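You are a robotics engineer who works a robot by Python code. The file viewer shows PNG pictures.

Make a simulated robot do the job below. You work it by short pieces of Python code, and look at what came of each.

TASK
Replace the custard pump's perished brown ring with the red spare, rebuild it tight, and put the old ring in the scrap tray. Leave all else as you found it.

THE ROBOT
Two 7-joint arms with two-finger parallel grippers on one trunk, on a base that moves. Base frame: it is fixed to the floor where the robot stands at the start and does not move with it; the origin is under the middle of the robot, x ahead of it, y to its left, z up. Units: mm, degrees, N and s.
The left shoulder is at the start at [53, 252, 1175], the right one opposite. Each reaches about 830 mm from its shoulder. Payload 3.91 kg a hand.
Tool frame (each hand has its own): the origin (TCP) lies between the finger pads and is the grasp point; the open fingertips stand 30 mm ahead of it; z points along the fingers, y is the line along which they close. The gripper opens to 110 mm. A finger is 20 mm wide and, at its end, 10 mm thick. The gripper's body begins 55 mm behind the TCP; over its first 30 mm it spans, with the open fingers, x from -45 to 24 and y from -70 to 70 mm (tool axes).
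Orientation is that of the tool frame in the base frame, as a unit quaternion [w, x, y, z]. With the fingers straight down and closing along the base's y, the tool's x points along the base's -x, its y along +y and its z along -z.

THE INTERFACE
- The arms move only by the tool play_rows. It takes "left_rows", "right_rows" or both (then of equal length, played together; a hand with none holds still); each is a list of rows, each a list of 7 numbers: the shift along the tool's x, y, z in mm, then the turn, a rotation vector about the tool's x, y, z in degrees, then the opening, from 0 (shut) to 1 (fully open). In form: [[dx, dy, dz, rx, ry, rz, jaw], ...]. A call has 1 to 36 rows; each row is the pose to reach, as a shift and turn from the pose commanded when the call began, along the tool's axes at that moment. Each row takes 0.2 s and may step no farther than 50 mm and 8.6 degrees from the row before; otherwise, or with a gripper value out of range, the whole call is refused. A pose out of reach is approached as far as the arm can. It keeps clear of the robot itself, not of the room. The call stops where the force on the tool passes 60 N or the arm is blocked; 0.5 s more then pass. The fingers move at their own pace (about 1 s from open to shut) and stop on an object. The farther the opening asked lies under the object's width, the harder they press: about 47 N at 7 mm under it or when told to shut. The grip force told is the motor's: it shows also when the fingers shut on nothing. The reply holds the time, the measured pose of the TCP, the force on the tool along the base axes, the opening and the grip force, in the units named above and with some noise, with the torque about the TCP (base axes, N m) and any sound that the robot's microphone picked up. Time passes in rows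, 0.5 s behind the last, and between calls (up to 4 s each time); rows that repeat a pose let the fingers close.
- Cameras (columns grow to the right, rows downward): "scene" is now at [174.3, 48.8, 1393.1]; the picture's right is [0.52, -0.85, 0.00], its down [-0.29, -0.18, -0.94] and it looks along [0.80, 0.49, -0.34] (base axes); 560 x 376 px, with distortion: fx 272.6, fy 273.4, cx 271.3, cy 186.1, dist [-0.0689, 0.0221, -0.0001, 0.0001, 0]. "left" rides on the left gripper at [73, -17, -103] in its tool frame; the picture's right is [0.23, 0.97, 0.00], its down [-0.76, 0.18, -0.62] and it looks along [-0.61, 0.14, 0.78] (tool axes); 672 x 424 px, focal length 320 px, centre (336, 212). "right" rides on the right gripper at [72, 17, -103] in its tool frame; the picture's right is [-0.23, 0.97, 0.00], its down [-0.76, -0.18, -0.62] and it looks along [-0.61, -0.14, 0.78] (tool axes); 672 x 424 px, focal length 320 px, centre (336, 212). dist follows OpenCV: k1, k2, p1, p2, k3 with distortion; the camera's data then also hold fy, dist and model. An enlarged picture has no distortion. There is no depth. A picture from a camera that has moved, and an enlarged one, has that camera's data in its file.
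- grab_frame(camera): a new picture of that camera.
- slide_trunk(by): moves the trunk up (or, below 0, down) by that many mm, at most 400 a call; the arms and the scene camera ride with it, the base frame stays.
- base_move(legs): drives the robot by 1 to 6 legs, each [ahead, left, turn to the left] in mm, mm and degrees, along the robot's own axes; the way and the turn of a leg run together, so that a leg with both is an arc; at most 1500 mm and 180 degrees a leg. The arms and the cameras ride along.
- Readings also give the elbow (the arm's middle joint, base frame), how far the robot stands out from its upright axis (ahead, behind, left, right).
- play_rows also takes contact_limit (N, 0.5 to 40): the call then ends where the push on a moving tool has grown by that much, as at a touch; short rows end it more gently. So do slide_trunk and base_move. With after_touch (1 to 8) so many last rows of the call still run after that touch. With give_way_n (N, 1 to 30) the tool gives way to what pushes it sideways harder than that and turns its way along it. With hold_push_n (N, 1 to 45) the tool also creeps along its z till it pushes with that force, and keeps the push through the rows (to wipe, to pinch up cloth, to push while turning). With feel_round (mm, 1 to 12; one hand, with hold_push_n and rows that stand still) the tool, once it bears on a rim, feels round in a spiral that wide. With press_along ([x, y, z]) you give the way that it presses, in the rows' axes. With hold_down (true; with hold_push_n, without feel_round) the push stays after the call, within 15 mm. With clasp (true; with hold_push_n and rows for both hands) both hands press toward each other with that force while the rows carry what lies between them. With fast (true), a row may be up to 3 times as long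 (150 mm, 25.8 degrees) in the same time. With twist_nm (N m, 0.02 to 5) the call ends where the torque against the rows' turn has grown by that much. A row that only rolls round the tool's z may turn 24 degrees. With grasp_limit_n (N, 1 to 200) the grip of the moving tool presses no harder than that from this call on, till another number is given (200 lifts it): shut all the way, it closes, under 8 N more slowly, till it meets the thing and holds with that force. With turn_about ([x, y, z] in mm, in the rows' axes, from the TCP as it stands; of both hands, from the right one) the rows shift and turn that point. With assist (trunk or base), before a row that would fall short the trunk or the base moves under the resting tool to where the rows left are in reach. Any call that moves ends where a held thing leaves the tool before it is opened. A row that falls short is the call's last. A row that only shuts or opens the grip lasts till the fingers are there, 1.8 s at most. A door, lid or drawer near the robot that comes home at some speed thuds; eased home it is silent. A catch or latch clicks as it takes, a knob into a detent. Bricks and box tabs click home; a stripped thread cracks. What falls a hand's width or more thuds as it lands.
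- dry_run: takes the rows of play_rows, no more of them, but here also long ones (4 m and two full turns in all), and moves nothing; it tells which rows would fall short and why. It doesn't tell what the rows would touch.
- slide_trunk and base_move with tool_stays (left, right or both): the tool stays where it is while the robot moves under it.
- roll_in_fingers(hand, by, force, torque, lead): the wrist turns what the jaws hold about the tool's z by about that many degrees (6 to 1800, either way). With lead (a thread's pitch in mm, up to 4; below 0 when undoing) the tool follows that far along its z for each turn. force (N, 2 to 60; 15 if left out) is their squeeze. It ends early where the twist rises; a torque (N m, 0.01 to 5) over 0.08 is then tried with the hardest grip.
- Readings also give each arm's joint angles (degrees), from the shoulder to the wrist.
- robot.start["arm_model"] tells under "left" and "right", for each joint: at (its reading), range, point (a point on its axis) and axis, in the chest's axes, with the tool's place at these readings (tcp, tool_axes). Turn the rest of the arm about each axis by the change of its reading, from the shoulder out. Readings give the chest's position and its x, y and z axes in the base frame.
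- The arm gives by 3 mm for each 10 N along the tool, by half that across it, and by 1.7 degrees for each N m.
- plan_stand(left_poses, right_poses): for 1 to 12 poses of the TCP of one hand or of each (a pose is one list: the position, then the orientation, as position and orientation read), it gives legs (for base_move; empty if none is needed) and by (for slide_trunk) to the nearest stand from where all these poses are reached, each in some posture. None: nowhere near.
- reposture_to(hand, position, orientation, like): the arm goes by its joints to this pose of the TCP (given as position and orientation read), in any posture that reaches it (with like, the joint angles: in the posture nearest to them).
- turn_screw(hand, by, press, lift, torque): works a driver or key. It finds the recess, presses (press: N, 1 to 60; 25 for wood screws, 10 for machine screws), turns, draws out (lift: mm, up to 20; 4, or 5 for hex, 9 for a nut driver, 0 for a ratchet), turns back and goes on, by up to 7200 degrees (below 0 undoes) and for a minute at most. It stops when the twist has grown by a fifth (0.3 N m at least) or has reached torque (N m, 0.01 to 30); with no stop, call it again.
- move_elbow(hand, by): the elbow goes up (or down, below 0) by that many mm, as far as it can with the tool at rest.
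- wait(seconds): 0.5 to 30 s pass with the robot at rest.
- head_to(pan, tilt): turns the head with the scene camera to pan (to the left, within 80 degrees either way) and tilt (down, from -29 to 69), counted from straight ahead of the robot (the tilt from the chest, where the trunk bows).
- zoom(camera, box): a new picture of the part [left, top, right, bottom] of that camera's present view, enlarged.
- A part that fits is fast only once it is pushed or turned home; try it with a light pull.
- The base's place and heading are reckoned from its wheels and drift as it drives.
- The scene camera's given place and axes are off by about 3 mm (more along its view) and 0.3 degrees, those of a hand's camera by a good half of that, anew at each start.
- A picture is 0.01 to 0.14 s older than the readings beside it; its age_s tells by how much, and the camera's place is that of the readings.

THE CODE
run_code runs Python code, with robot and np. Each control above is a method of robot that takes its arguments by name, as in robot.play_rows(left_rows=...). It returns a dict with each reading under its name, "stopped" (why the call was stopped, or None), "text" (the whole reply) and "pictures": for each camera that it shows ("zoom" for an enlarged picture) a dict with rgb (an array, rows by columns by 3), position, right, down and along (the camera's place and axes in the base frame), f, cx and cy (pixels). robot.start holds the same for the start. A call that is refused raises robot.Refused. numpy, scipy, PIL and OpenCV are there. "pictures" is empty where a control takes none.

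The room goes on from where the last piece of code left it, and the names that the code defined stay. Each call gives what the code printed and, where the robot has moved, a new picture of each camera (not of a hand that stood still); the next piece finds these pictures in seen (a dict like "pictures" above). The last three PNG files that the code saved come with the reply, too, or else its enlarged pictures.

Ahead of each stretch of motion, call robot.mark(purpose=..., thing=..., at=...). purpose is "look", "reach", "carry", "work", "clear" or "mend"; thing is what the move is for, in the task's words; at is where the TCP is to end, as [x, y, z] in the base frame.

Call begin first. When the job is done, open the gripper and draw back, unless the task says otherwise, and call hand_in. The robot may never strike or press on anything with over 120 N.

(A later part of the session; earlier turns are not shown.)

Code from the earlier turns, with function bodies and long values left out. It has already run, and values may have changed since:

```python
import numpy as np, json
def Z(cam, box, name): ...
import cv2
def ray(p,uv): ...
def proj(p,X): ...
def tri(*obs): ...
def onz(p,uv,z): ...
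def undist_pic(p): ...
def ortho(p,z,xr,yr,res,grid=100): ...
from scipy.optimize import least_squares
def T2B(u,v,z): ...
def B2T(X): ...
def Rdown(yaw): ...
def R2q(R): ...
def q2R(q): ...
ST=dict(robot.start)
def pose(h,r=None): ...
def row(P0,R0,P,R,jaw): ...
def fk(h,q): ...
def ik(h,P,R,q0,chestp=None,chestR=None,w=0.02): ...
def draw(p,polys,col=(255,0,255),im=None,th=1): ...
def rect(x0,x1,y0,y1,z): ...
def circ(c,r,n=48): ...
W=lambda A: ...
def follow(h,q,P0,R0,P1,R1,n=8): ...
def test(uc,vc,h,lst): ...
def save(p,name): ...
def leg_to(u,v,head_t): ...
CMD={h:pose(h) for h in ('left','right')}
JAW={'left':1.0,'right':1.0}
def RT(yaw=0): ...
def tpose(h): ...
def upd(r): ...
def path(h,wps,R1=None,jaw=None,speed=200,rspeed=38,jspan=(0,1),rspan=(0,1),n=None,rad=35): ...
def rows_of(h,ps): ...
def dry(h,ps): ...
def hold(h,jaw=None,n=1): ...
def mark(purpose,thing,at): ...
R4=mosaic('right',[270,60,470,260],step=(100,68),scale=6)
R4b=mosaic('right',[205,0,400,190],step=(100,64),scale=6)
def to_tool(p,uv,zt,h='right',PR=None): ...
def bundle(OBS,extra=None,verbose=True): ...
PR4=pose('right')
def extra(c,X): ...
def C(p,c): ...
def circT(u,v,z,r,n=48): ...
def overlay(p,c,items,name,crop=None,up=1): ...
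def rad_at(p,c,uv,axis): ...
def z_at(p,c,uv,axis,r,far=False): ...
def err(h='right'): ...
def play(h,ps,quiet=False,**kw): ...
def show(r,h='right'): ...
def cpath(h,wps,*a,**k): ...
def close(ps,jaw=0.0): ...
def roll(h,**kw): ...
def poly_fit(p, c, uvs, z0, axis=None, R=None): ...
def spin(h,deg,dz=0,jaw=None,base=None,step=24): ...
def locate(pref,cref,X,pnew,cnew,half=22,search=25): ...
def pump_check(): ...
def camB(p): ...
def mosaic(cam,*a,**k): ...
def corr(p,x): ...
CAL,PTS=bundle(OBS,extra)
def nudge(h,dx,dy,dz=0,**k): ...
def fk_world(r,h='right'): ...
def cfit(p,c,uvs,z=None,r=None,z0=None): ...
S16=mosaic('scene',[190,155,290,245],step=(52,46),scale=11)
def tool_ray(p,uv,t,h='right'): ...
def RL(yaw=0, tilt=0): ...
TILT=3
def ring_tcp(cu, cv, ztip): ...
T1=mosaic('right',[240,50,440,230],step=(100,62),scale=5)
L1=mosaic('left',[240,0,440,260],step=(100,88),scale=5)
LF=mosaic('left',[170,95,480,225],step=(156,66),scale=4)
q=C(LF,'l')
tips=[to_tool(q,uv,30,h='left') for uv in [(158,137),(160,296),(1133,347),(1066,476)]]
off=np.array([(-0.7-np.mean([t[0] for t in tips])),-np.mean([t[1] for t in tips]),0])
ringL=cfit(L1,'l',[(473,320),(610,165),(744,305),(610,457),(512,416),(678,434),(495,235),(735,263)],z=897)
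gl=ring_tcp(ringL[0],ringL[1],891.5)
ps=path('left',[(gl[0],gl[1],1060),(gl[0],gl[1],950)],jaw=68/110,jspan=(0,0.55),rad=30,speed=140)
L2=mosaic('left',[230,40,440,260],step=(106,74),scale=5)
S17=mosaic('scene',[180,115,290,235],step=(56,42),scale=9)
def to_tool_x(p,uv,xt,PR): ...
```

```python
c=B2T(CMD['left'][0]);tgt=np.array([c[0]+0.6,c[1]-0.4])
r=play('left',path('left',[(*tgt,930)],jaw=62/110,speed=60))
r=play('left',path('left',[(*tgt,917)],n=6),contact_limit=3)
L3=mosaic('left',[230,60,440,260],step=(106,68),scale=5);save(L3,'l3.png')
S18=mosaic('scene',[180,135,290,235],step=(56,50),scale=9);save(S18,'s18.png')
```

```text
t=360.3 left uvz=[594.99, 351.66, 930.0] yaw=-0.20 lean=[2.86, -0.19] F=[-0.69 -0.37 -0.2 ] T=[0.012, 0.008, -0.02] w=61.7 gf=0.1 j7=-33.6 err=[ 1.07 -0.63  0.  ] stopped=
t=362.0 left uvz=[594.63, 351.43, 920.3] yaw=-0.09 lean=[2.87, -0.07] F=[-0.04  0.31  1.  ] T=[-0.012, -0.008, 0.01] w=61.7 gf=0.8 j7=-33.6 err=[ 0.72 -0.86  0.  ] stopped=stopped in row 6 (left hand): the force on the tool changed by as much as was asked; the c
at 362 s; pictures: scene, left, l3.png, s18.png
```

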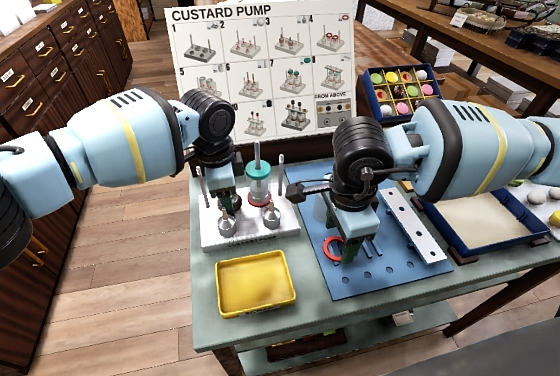

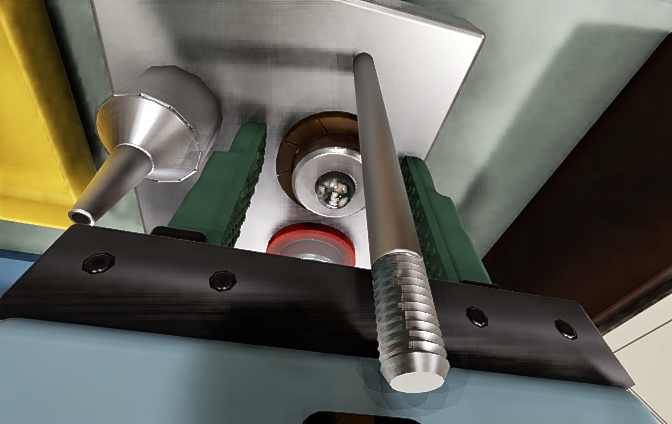

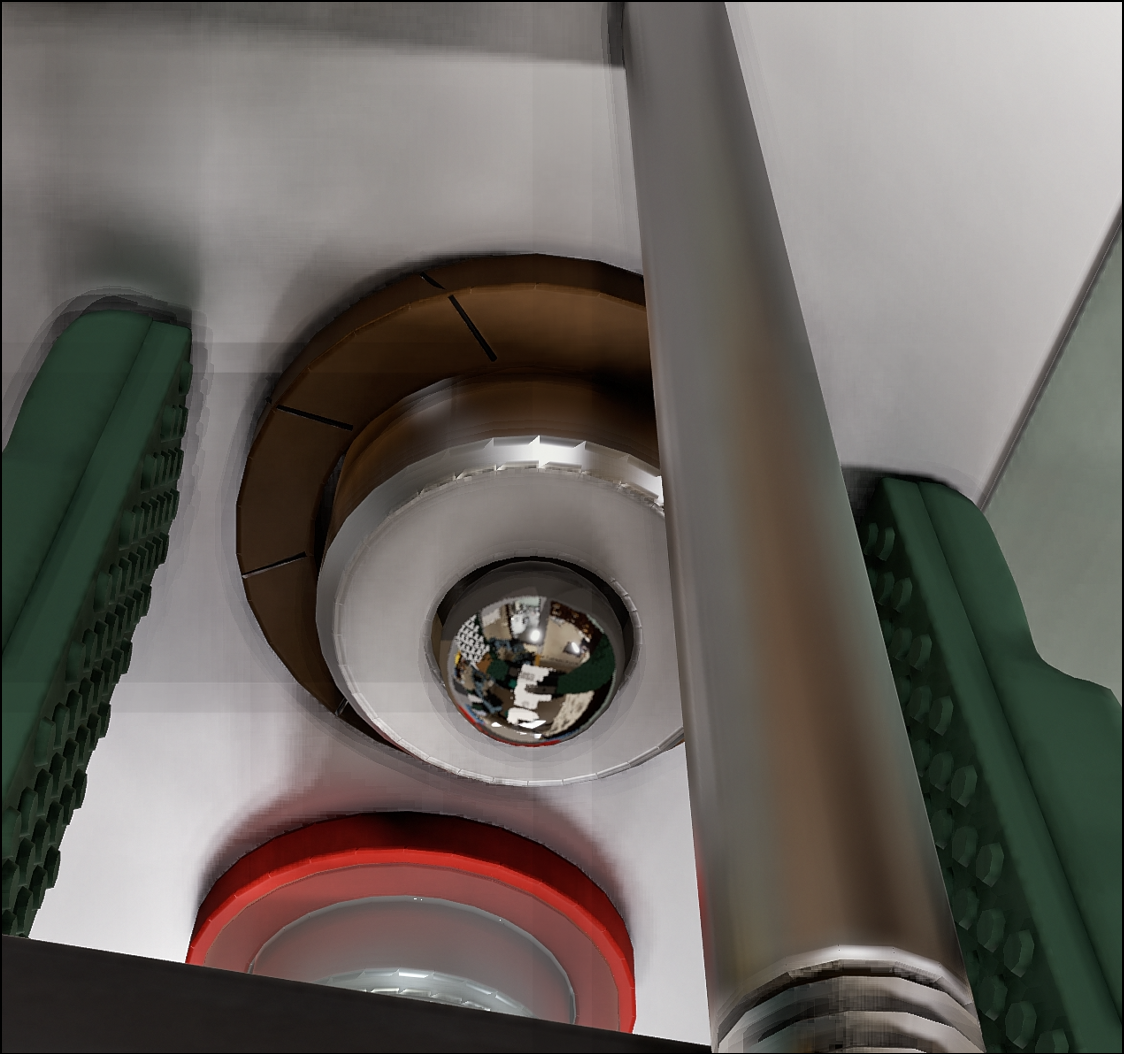

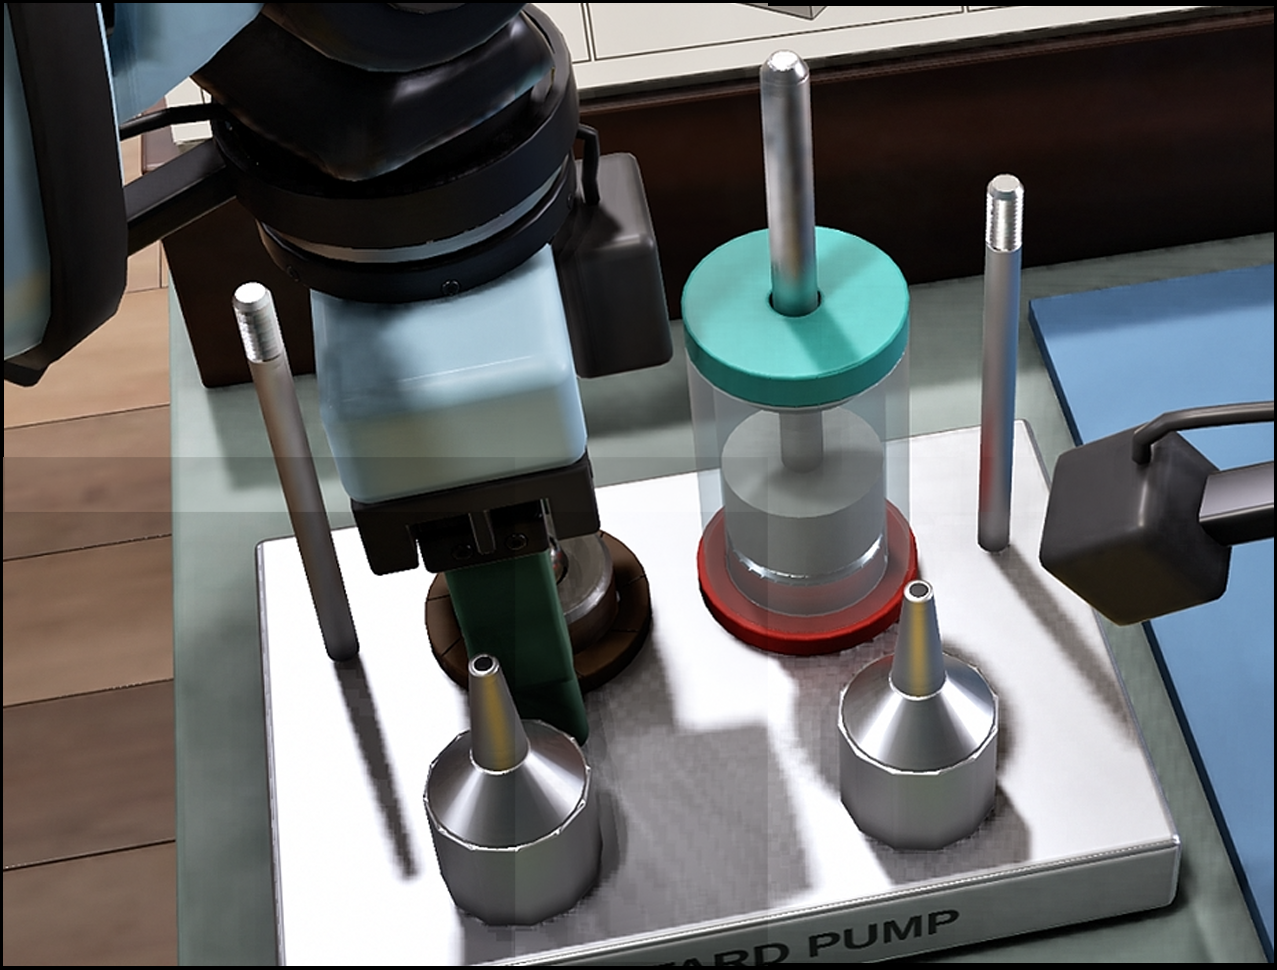

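```python
c=B2T(CMD['left'][0])
ps=close(path('left',[c+[0,0.3,0.8]],n=1))
r=play('left',ps,grasp_limit_n=20)
if 50<r['left_grip_width']<56:
    mark('carry','perished brown ring',(c[0],c[1],965))
    c=B2T(CMD['left'][0])
    r=play('left',path('left',[(c[0],c[1],960)],n=9),contact_limit=8)
L4=mosaic('left',[230,40,440,260],step=(106,74),scale=5);save(L4,'l4.png')
S19=mosaic('scene',[180,135,290,235],step=(56,50),scale=9);save(S19,'s19.png')
```

```text
t=363.0 left uvz=[594.96, 352.99, 921.5] yaw=-0.09 lean=[2.87, -0.07] F=[ 0.34  0.64 -0.1 ] T=[-0.006, 0.022, 0.01] w=53.0 gf=17.4 j7=-33.9 err=[1.04 0.41 0.4 ] stopped=
t=365.5 left uvz=[595.14, 353.36, 958.6] yaw=-0.09 lean=[2.87, -0.07] F=[-1.15  0.85  0.3 ] T=[0.009, -0.053, -0.03] w=52.9 gf=17.2 j7=-33.4 err=[ 1.22  0.78 -1.4 ] stopped=
at 365 s; pictures: scene, left, l4.png, s19.png
```

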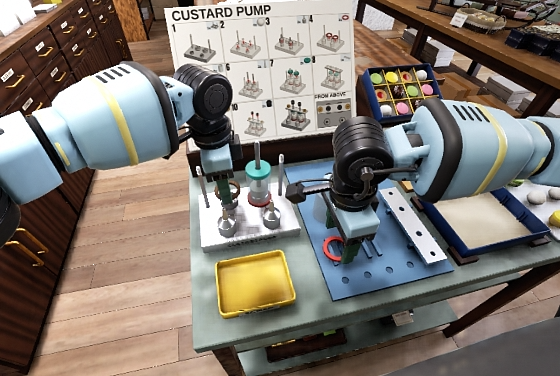

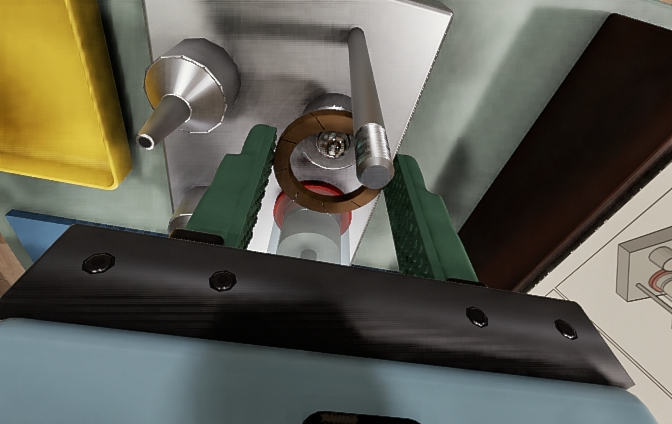

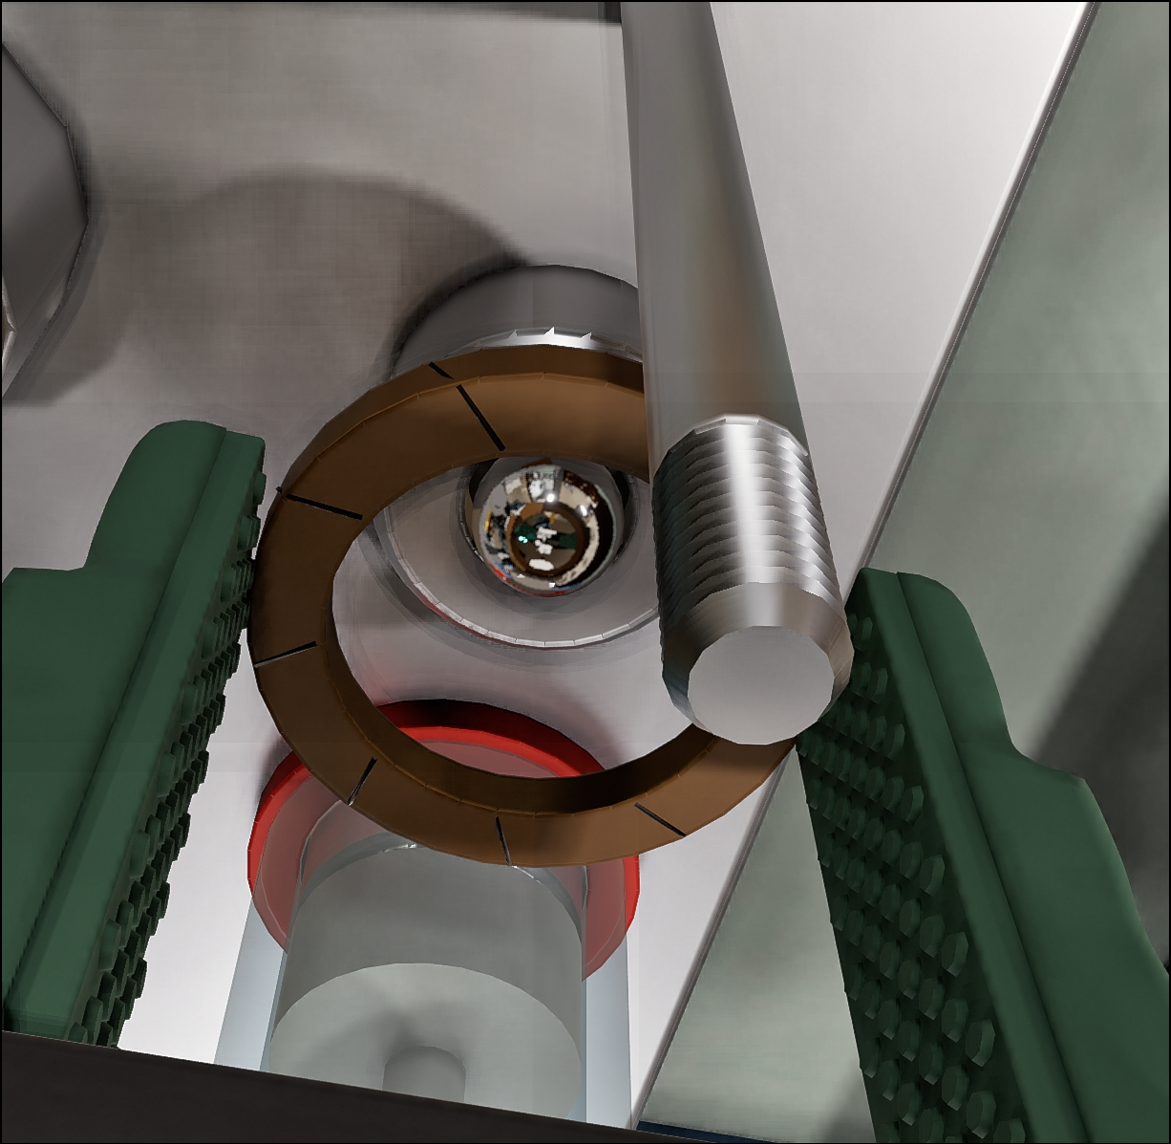

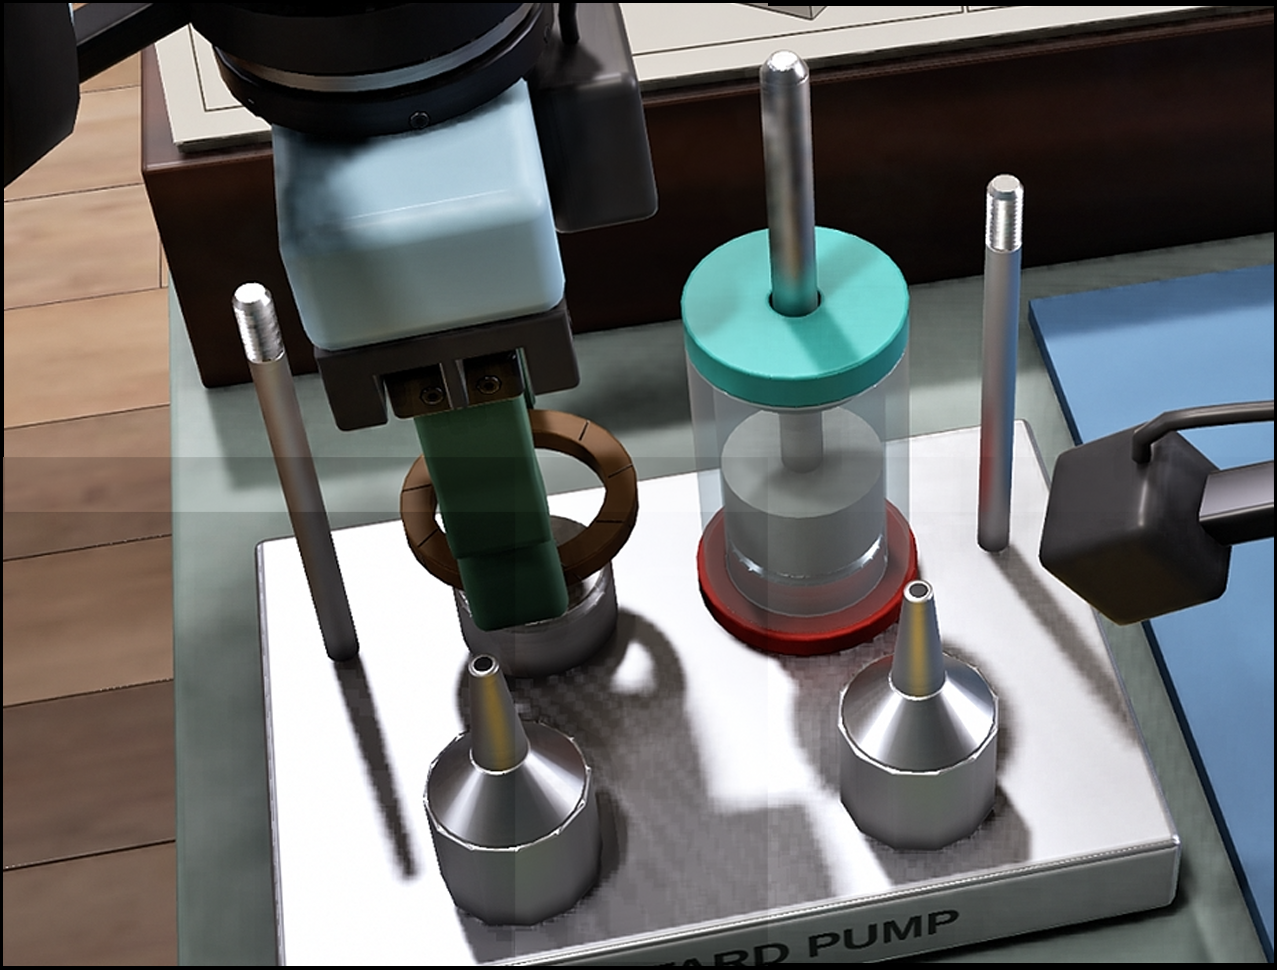

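```python
def play2(pl,pr,**kw):
    n=max(len(pl),len(pr));pl=pl+[pl[-1]]*(n-len(pl));pr=pr+[pr[-1]]*(n-len(pr))
    r=upd(robot.play_rows(left_rows=rows_of('left',pl),right_rows=rows_of('right',pr),**kw))
    for h,ps in(('left',pl),('right',pr)):
        CMD[h]=pose(h) if r['stopped'] or any('short' in k for k in r) else (ps[-1][0],ps[-1][1]);JAW[h]=ps[-1][2]
        show(r,h)
    return r
LP=(425,175,1000)
c=B2T(CMD['left'][0])
pl=path('left',[(c[0],c[1],1062),(520,250,1062),LP],RL(0,TILT),rad=45,speed=170)
for P,R,j in pl: print(B2T(P),end=' ')
print(dry('left',pl))
SP=(789.1,201.4);gs=ring_tcp(*SP,878.5)
pr=path('right',[gs+[-0.4,0.4,0]],jaw=62/110,n=7)
pr=hold('right',n=len(pl)-len(pr))+pr
mark('carry','perished brown ring',LP)
r=play2(pl,pr)
T2=mosaic('right',[240,70,440,230],step=(100,80),scale=5);save(T2,'t2.png')
```

```text
[593.91 352.58 963.65] [593.91 352.58 974.61] [593.91 352.58 992.88] [ 593.88  352.54 1018.45] [ 588.52  345.1  1048.42] [ 571.52  321.51 1061.71] [ 552.31  294.84 1062.  ] [ 532.54  268.65 1060.64] [ 510.91  244.95 1053.75] [ 488.16  224.87 1041.22] [ 465.83  207.24 1026.65] [ 447.97  193.13 1014.99] [ 435.21  183.06 1006.66] [ 427.55  177.01 1001.67] [ 425.  175. 1000.] every row is in reach
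t=369.0 left uvz=[426.37, 175.83, 1002.3] yaw=-0.09 lean=[2.87, -0.07] F=[ 0.47 -0.2  -0.5 ] T=[-0.014, -0.018, -0.02] w=52.9 gf=16.8 j7=-11.8 err=[1.37 0.83 2.3 ] stopped=
t=369.0 right uvz=[784.81, 201.57, 908.6] yaw=-0.08 lean=[2.77, 0.06] F=[-0.18  0.14  0.1 ] T=[0.024, 0.015, -0.01] w=63.1 gf=0.1 j7=-16.5 err=[ 0.01 -0.23 -0.38] stopped=
at 369 s; pictures: scene, right, left, t2.png
```

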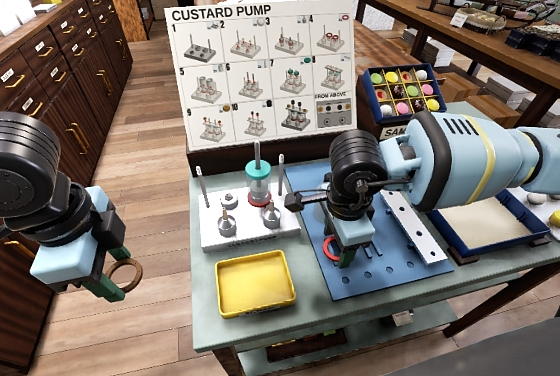

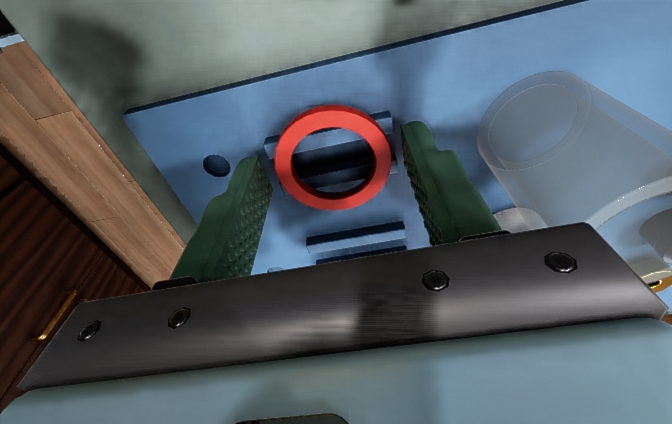

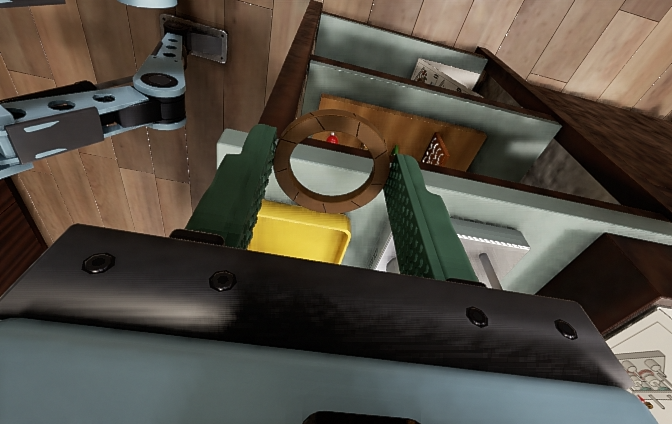

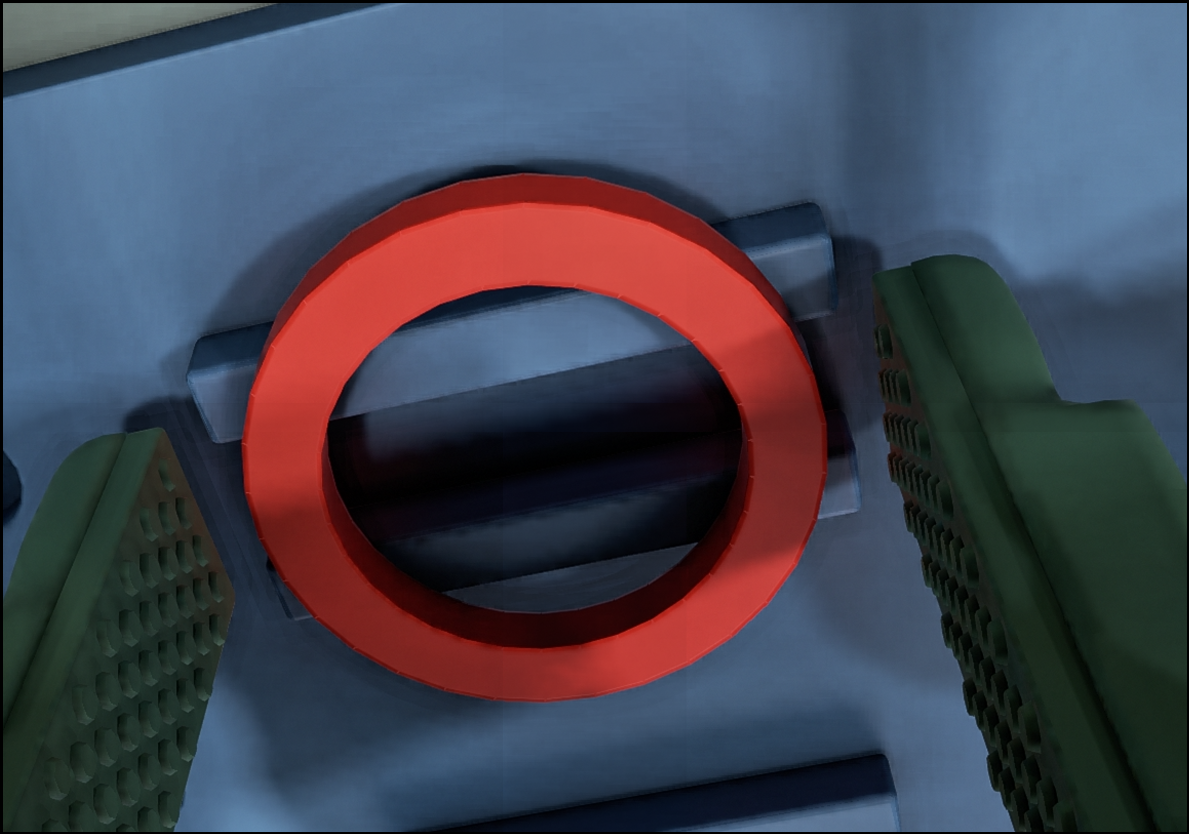

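```python
def edge_fit(p,c,cu,cv,z,r,free='r',search=8,a0=0,a1=360,chan=None,sign=0,it=2,show_=None):
    """refine a level circle on image edges; free: 'r' (z fixed) or 'z' (r fixed)"""
    q=C(p,c);im=cv2.GaussianBlur(q['rgb'].astype(np.float32),(0,0),1.0)
    from scipy.ndimage import map_coordinates
    for _ in range(it):
        an=np.radians(np.arange(a0,a1,4));uvs=[]
        for a in an:
            d=np.array([np.cos(a),np.sin(a)])
            p0=proj(q,T2B(cu+r*d[0],cv+r*d[1],z));p1=proj(q,T2B(cu+(r+.3)*d[0],cv+(r+.3)*d[1],z))
            n=(p1-p0)/np.linalg.norm(p1-p0);s=np.arange(-search,search+.01,.5)
            pts=p0+s[:,None]*n
            if pts.min()<4 or pts[:,0].max()>im.shape[1]-5 or pts[:,1].max()>im.shape[0]-5: continue
            v=np.stack([map_coordinates(im[...,k],[pts[:,1],pts[:,0]],order=1) for k in range(3)],1)
            g=np.linalg.norm(np.gradient(v,axis=0),axis=1);k=g.argmax()
            if g[k]>1.0 and 0<k<len(s)-1: uvs.append(pts[k])
        def f(x):
            X=np.array([B2T(onz(q,uv,x[2] if free=='z' else z)) for uv in uvs])
            return np.linalg.norm(X[:,:2]-x[:2],axis=1)-(r if free=='z' else x[2])
        s=least_squares(f,[cu,cv,z if free=='z' else r],loss='cauchy',f_scale=0.15)
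        cu,cv=s.x[:2]
        if free=='z': z=s.x[2]
        else: r=s.x[2]
        search=max(4,search/2)
    return np.array([cu,cv,z,r,np.median(abs(s.fun)),len(uvs)])
o=cfit(T2,'r',[(244,460),(525,203),(826,440),(525,701),(355,262),(700,250),(766,605),(330,635)],r=26.9,z0=883.5);print(o)
i=cfit(T2,'r',[(322,460),(530,286),(752,440),(530,647),(400,328),(660,315)],r=19.95,z0=883.5);print(i)
print(edge_fit(T2,'r',*o[:4],free='z'),edge_fit(T2,'r',*i[:4],free='z'))
P,R=pose('right');print('ring top centre in tool',R.T@(T2B(*o[:3])-P))
```

```text
[788.75 201.31 882.41  26.9    0.17]
[789.16 201.53 881.59  19.95   0.12]
[788.39 201.38 882.72  26.9    0.04  90.  ] [789.43 201.15 881.1   19.95   0.03  87.  ]
ring top centre in tool [-2.68 -0.29 26.34]
at 369 s; pictures: none, as the robot has not moved
```

```python
mark('reach','red spare ring',gs+[0,0,-1.2])
c=B2T(CMD['right'][0])
r=play('right',close(path('right',[c+[0,0,-1.2]],n=1)),grasp_limit_n=18)
T3=mosaic('right',[240,70,440,230],step=(100,80),scale=5);save(T3,'t3.png')
```

```text
t=370.1 right uvz=[784.79, 201.98, 908.9] yaw=-0.08 lean=[2.77, 0.06] F=[0.02 0.1  0.5 ] T=[-0.006, -0.029, 0.02] w=52.8 gf=17.7 j7=-16.5 err=[-0.    0.18  1.12] stopped=
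at 370 s; pictures: scene, right, t3.png
```

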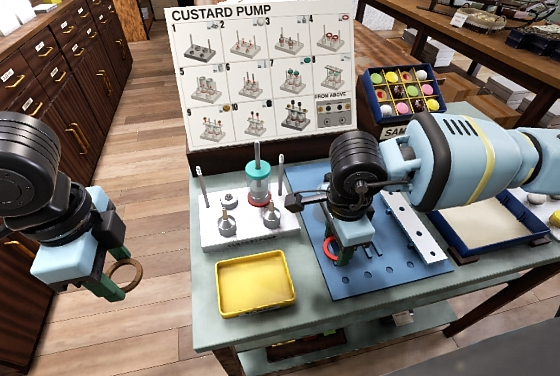

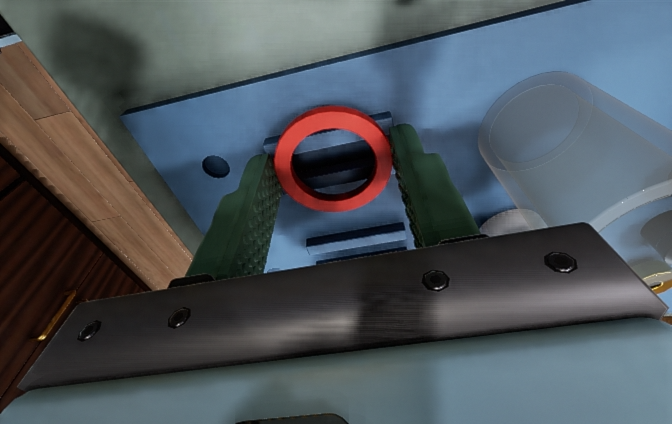

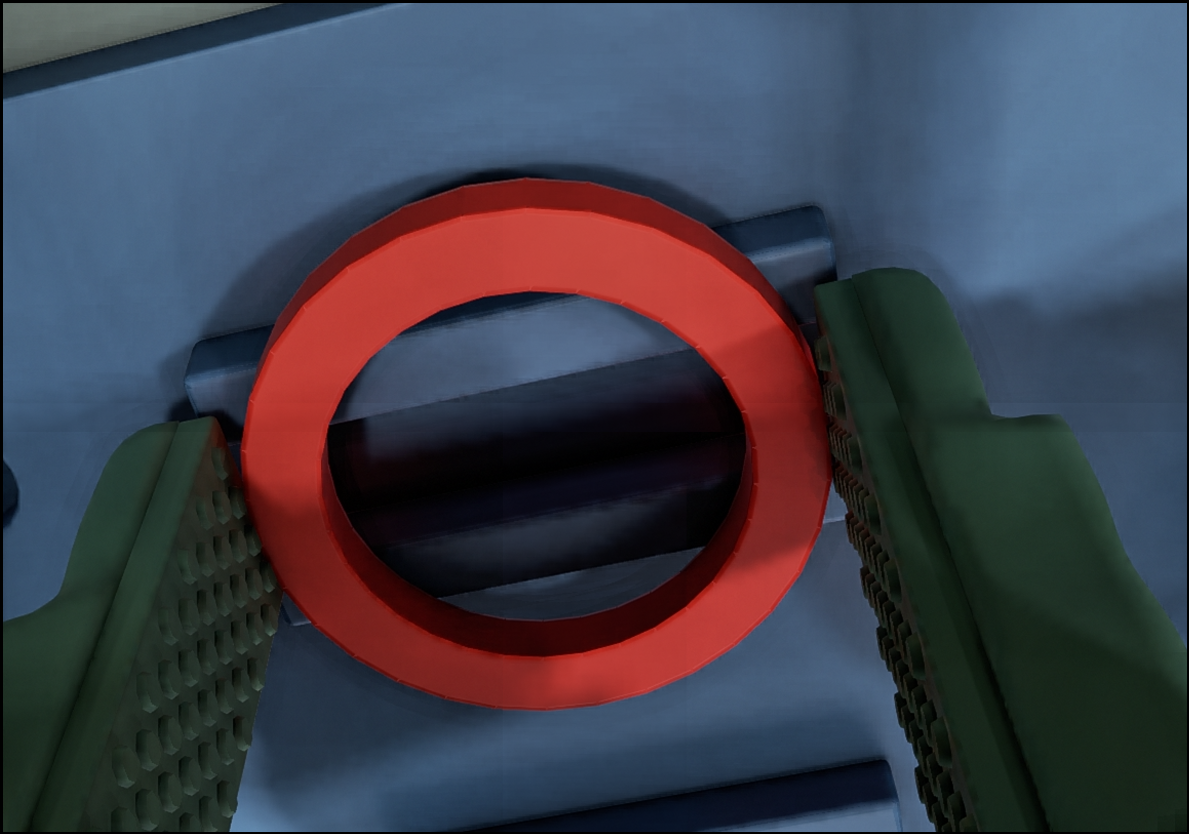

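```python
o=edge_fit(T3,'r',788.5,201.8,883.5,26.9,free='z',search=12);print(o)
P,R=pose('right');rin=R.T@(T2B(*o[:3])-P);print('ring top centre in tool',rin)
SPG=np.array([599.2,353.2])
gr=np.r_[SPG,897]-B2T(RL(0,TILT)@rin);print(gr)
mark('carry','red spare ring',gr)
c=B2T(CMD['right'][0])
r=play('right',path('right',[(c[0],c[1],930)],n=3))
T4=mosaic('right',[240,70,440,230],step=(100,80),scale=5)
if 50<r['right_grip_width']<56:
    ps=path('right',[(c[0]-10,c[1],1030),(gr[0],265,1040),(gr[0],gr[1],1040),(gr[0],gr[1],955)],rad=50,speed=190)
    print(len(ps),dry('right',ps))
    r=play('right',ps)
T5=mosaic('right',[240,50,440,230],step=(100,62),scale=5)
save(T4,'t4.png');save(T5,'t5.png')
S20=mosaic('scene',[180,135,290,235],step=(56,50),scale=9);save(S20,'s20.png')
```

```text
[788.14 202.03 884.6   26.9    0.04  85.  ]
ring top centre in tool [-2.17  0.03 24.44]
[595.76 353.17 921.29]
t=371.1 right uvz=[785.44, 200.21, 930.7] yaw=-0.08 lean=[2.77, 0.06] F=[0.86 0.23 0.4 ] T=[-0.008, 0.012, -0.01] w=52.8 gf=17.1 j7=-16.5 err=[ 0.65 -1.59  0.7 ] stopped=
16 every row is in reach
t=374.6 right uvz=[595.27, 353.03, 954.9] yaw=-0.08 lean=[2.77, 0.06] F=[ 0.51  0.51 -0.3 ] T=[0.006, -0.022, -0.03] w=52.8 gf=17.5 j7=-30.4 err=[-0.48 -0.14 -0.1 ] stopped=
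at 375 s; pictures: scene, right, t4.png, t5.png, s20.png
```

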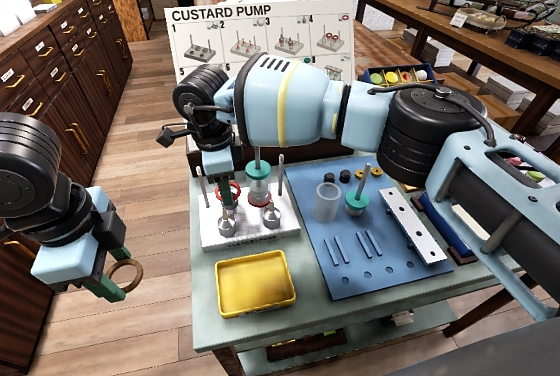

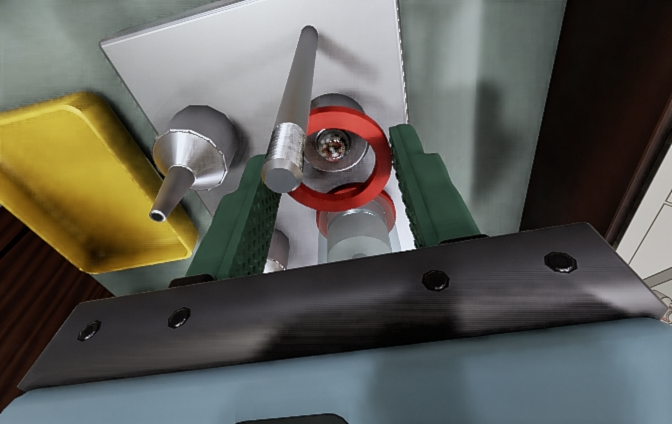

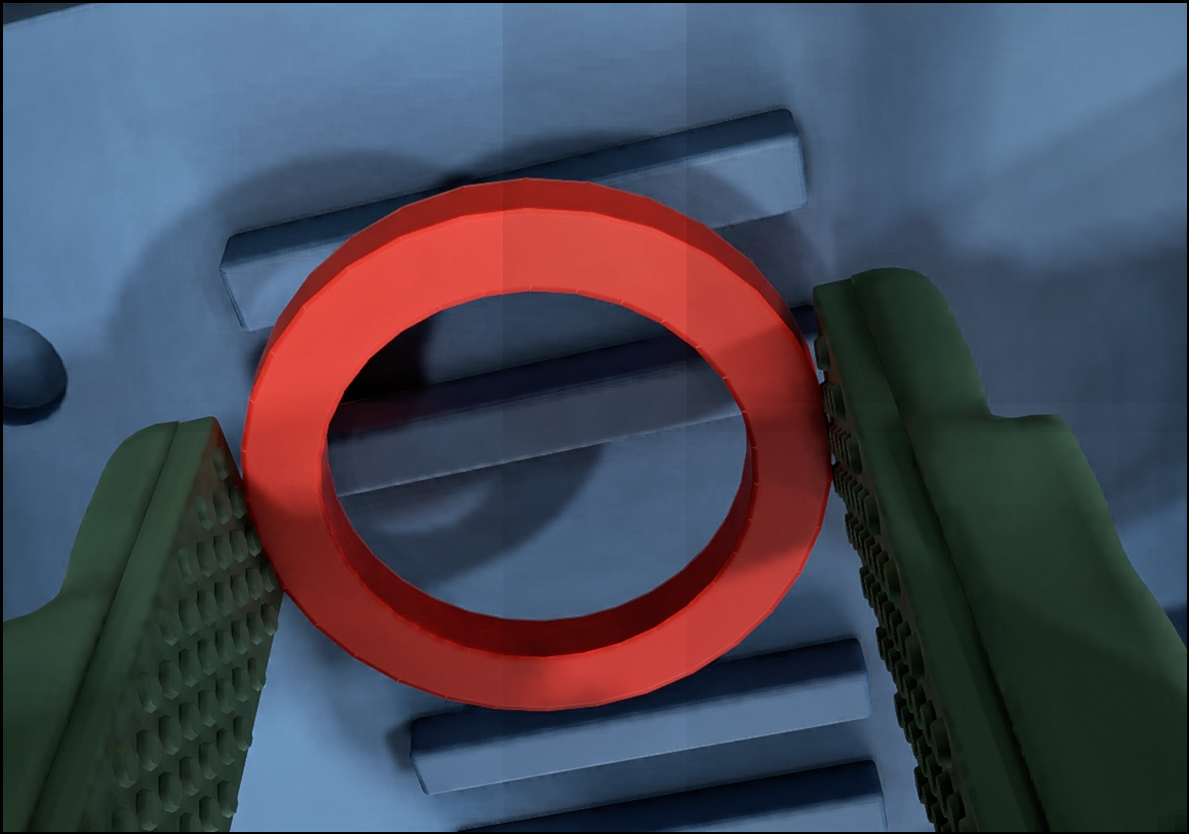

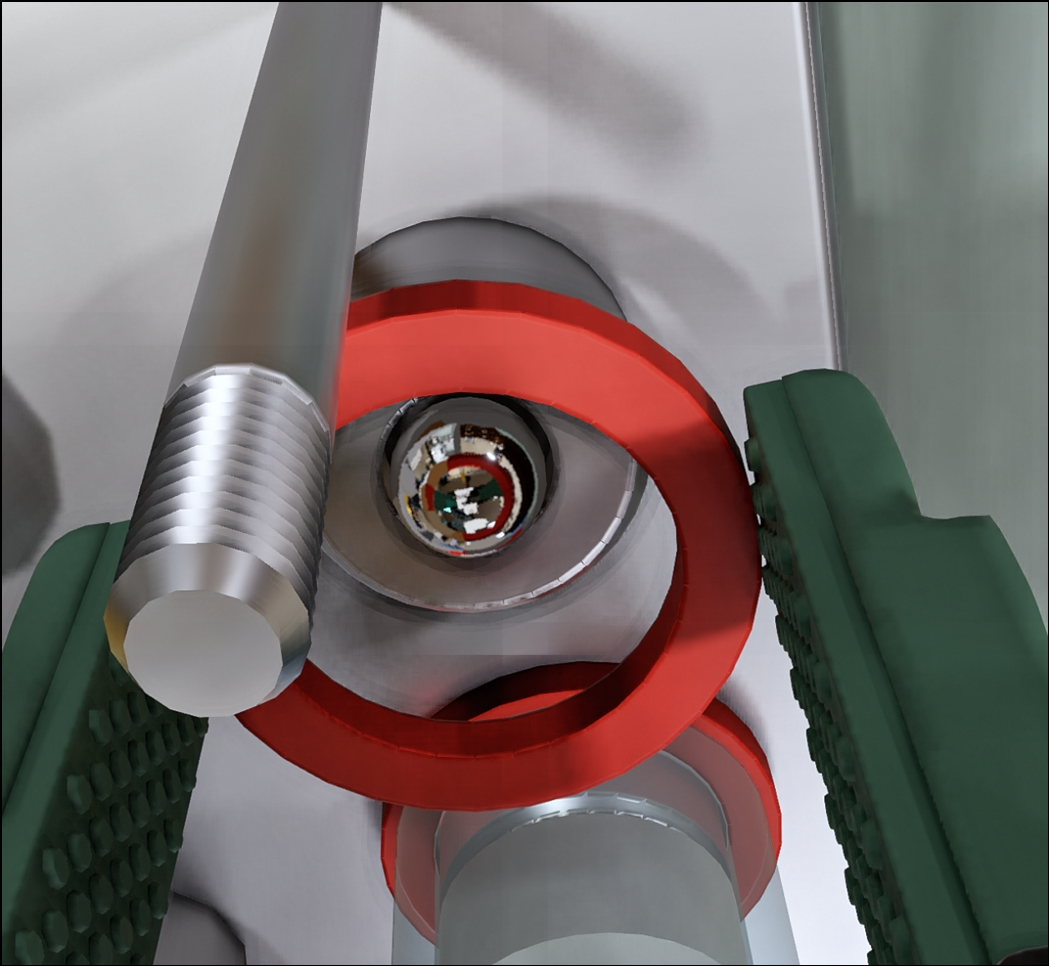

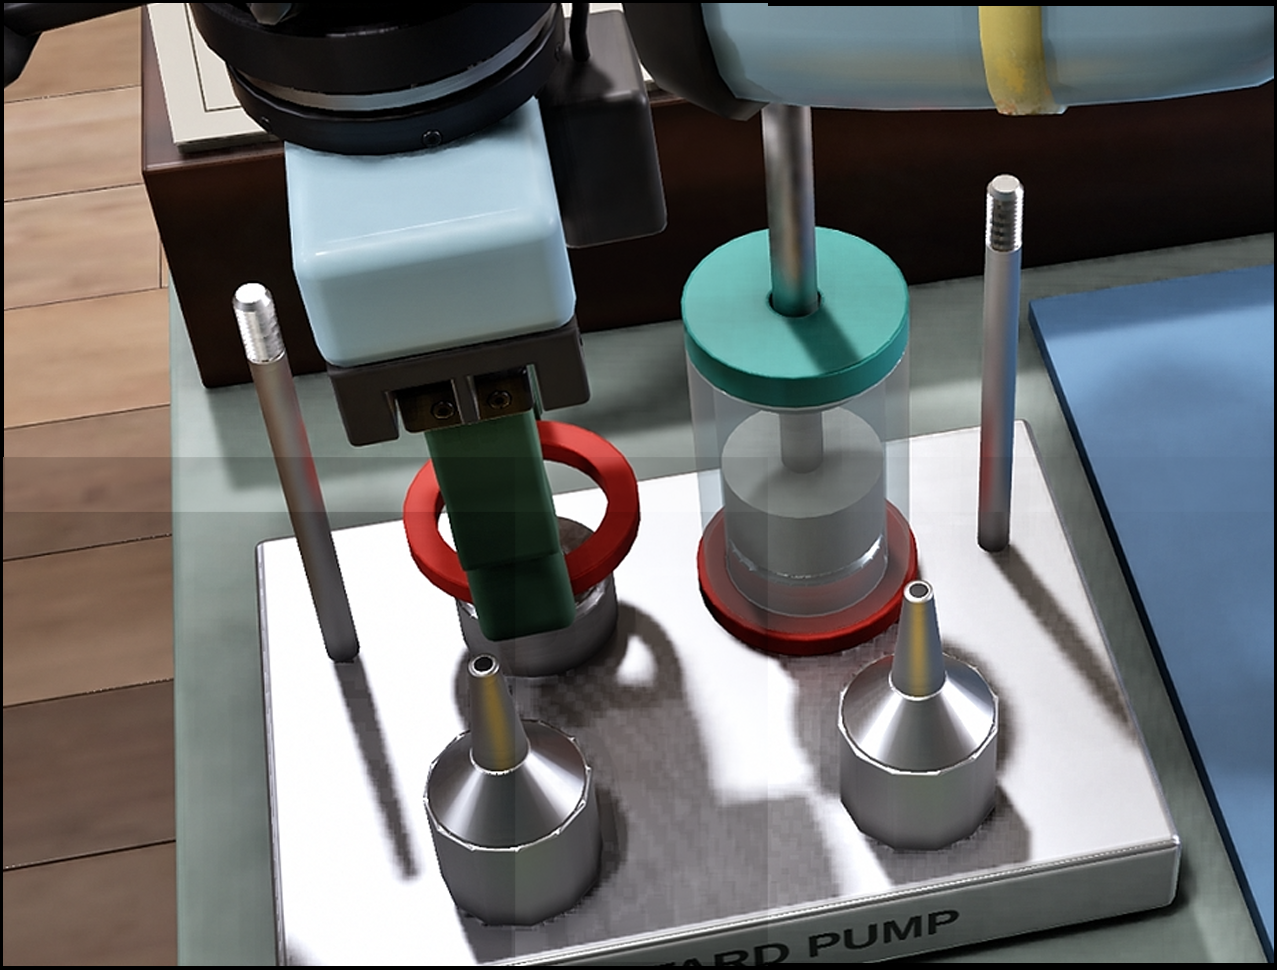

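```python
P,R=pose('right');rc=B2T(P+R@rin);print('ring expected',rc)
print('ring outer',edge_fit(T5,'r',*rc,26.9,free='z',a0=-50,a1=170),'inner',edge_fit(T5,'r',*rc,19.95,free='r',a0=-50,a1=170))
print('spigot top',cfit(T5,'r',[(634,470),(610,545),(560,585),(480,607),(400,597),(350,572)],z=908.5),'seat',cfit(T5,'r',[(378,480),(400,415),(552,465),(535,520),(410,535)],z=908.5))
print('foot',cfit(T5,'r',[(356,260),(410,227),(470,216),(540,233),(598,275),(625,318)],z=891))
print('stud',B2T(onz(C(T5,'r'),(203,653),1005.6)))
q0=np.array(ST['right_joint angles']);qq,e=ik('right',T2B(595.7,353.2,921),RL(0,TILT),q0,w=0.001)
Rc=np.array(ST['chest axes']).T;pc=np.array(ST['chest position'])
pts=[B2T(Rc@p+pc) for p in fk('right',qq)[2]];w,el=pts[5],pts[4];d=(el-w)/np.linalg.norm(el-w);x=np.array([665,354,1046])-w
print(w,el,np.linalg.norm(x-(x@d)*d))
```

```text
ring expected [598.62 353.08 930.6 ]
ring outer [598.65 353.07 930.56  26.9    0.04  53.  ] inner [598.59 353.24 930.6   19.54   0.06  49.  ]
spigot top [598.33 353.22 908.5   17.42   0.25] seat [599.07 352.86 908.5    9.08   0.13]
foot [597.67 353.9  891.    18.08   0.08]
stud [ 550.6   353.83 1005.6 ]
[ 585.75  353.25 1110.72] [ 762.28  246.82 1144.39] 85.52613451923777
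at 375 s; pictures: none, as the robot has not moved
```

```python
c=B2T(CMD['right'][0])
r=play('right',path('right',[(c[0],c[1]+0.1,917)],n=11),contact_limit=4)
T6=mosaic('right',[240,70,440,230],step=(100,80),scale=5);save(T6,'t6.png')
S21=mosaic('scene',[180,135,290,235],step=(56,50),scale=9);save(S21,'s21.png')
```

```text
t=376.8 right uvz=[596.2, 354.06, 929.9] yaw=-0.08 lean=[2.77, 0.06] F=[-0.06  0.22 -0.5 ] T=[0.0, 0.0, -0.01] w=52.8 gf=17.6 j7=-30.5 err=[0.45 0.83 0.  ] stopped=stopped in row 9 (right hand): the force on the tool changed by as much as was asked; the
at 377 s; pictures: scene, right, t6.png, s21.png
```

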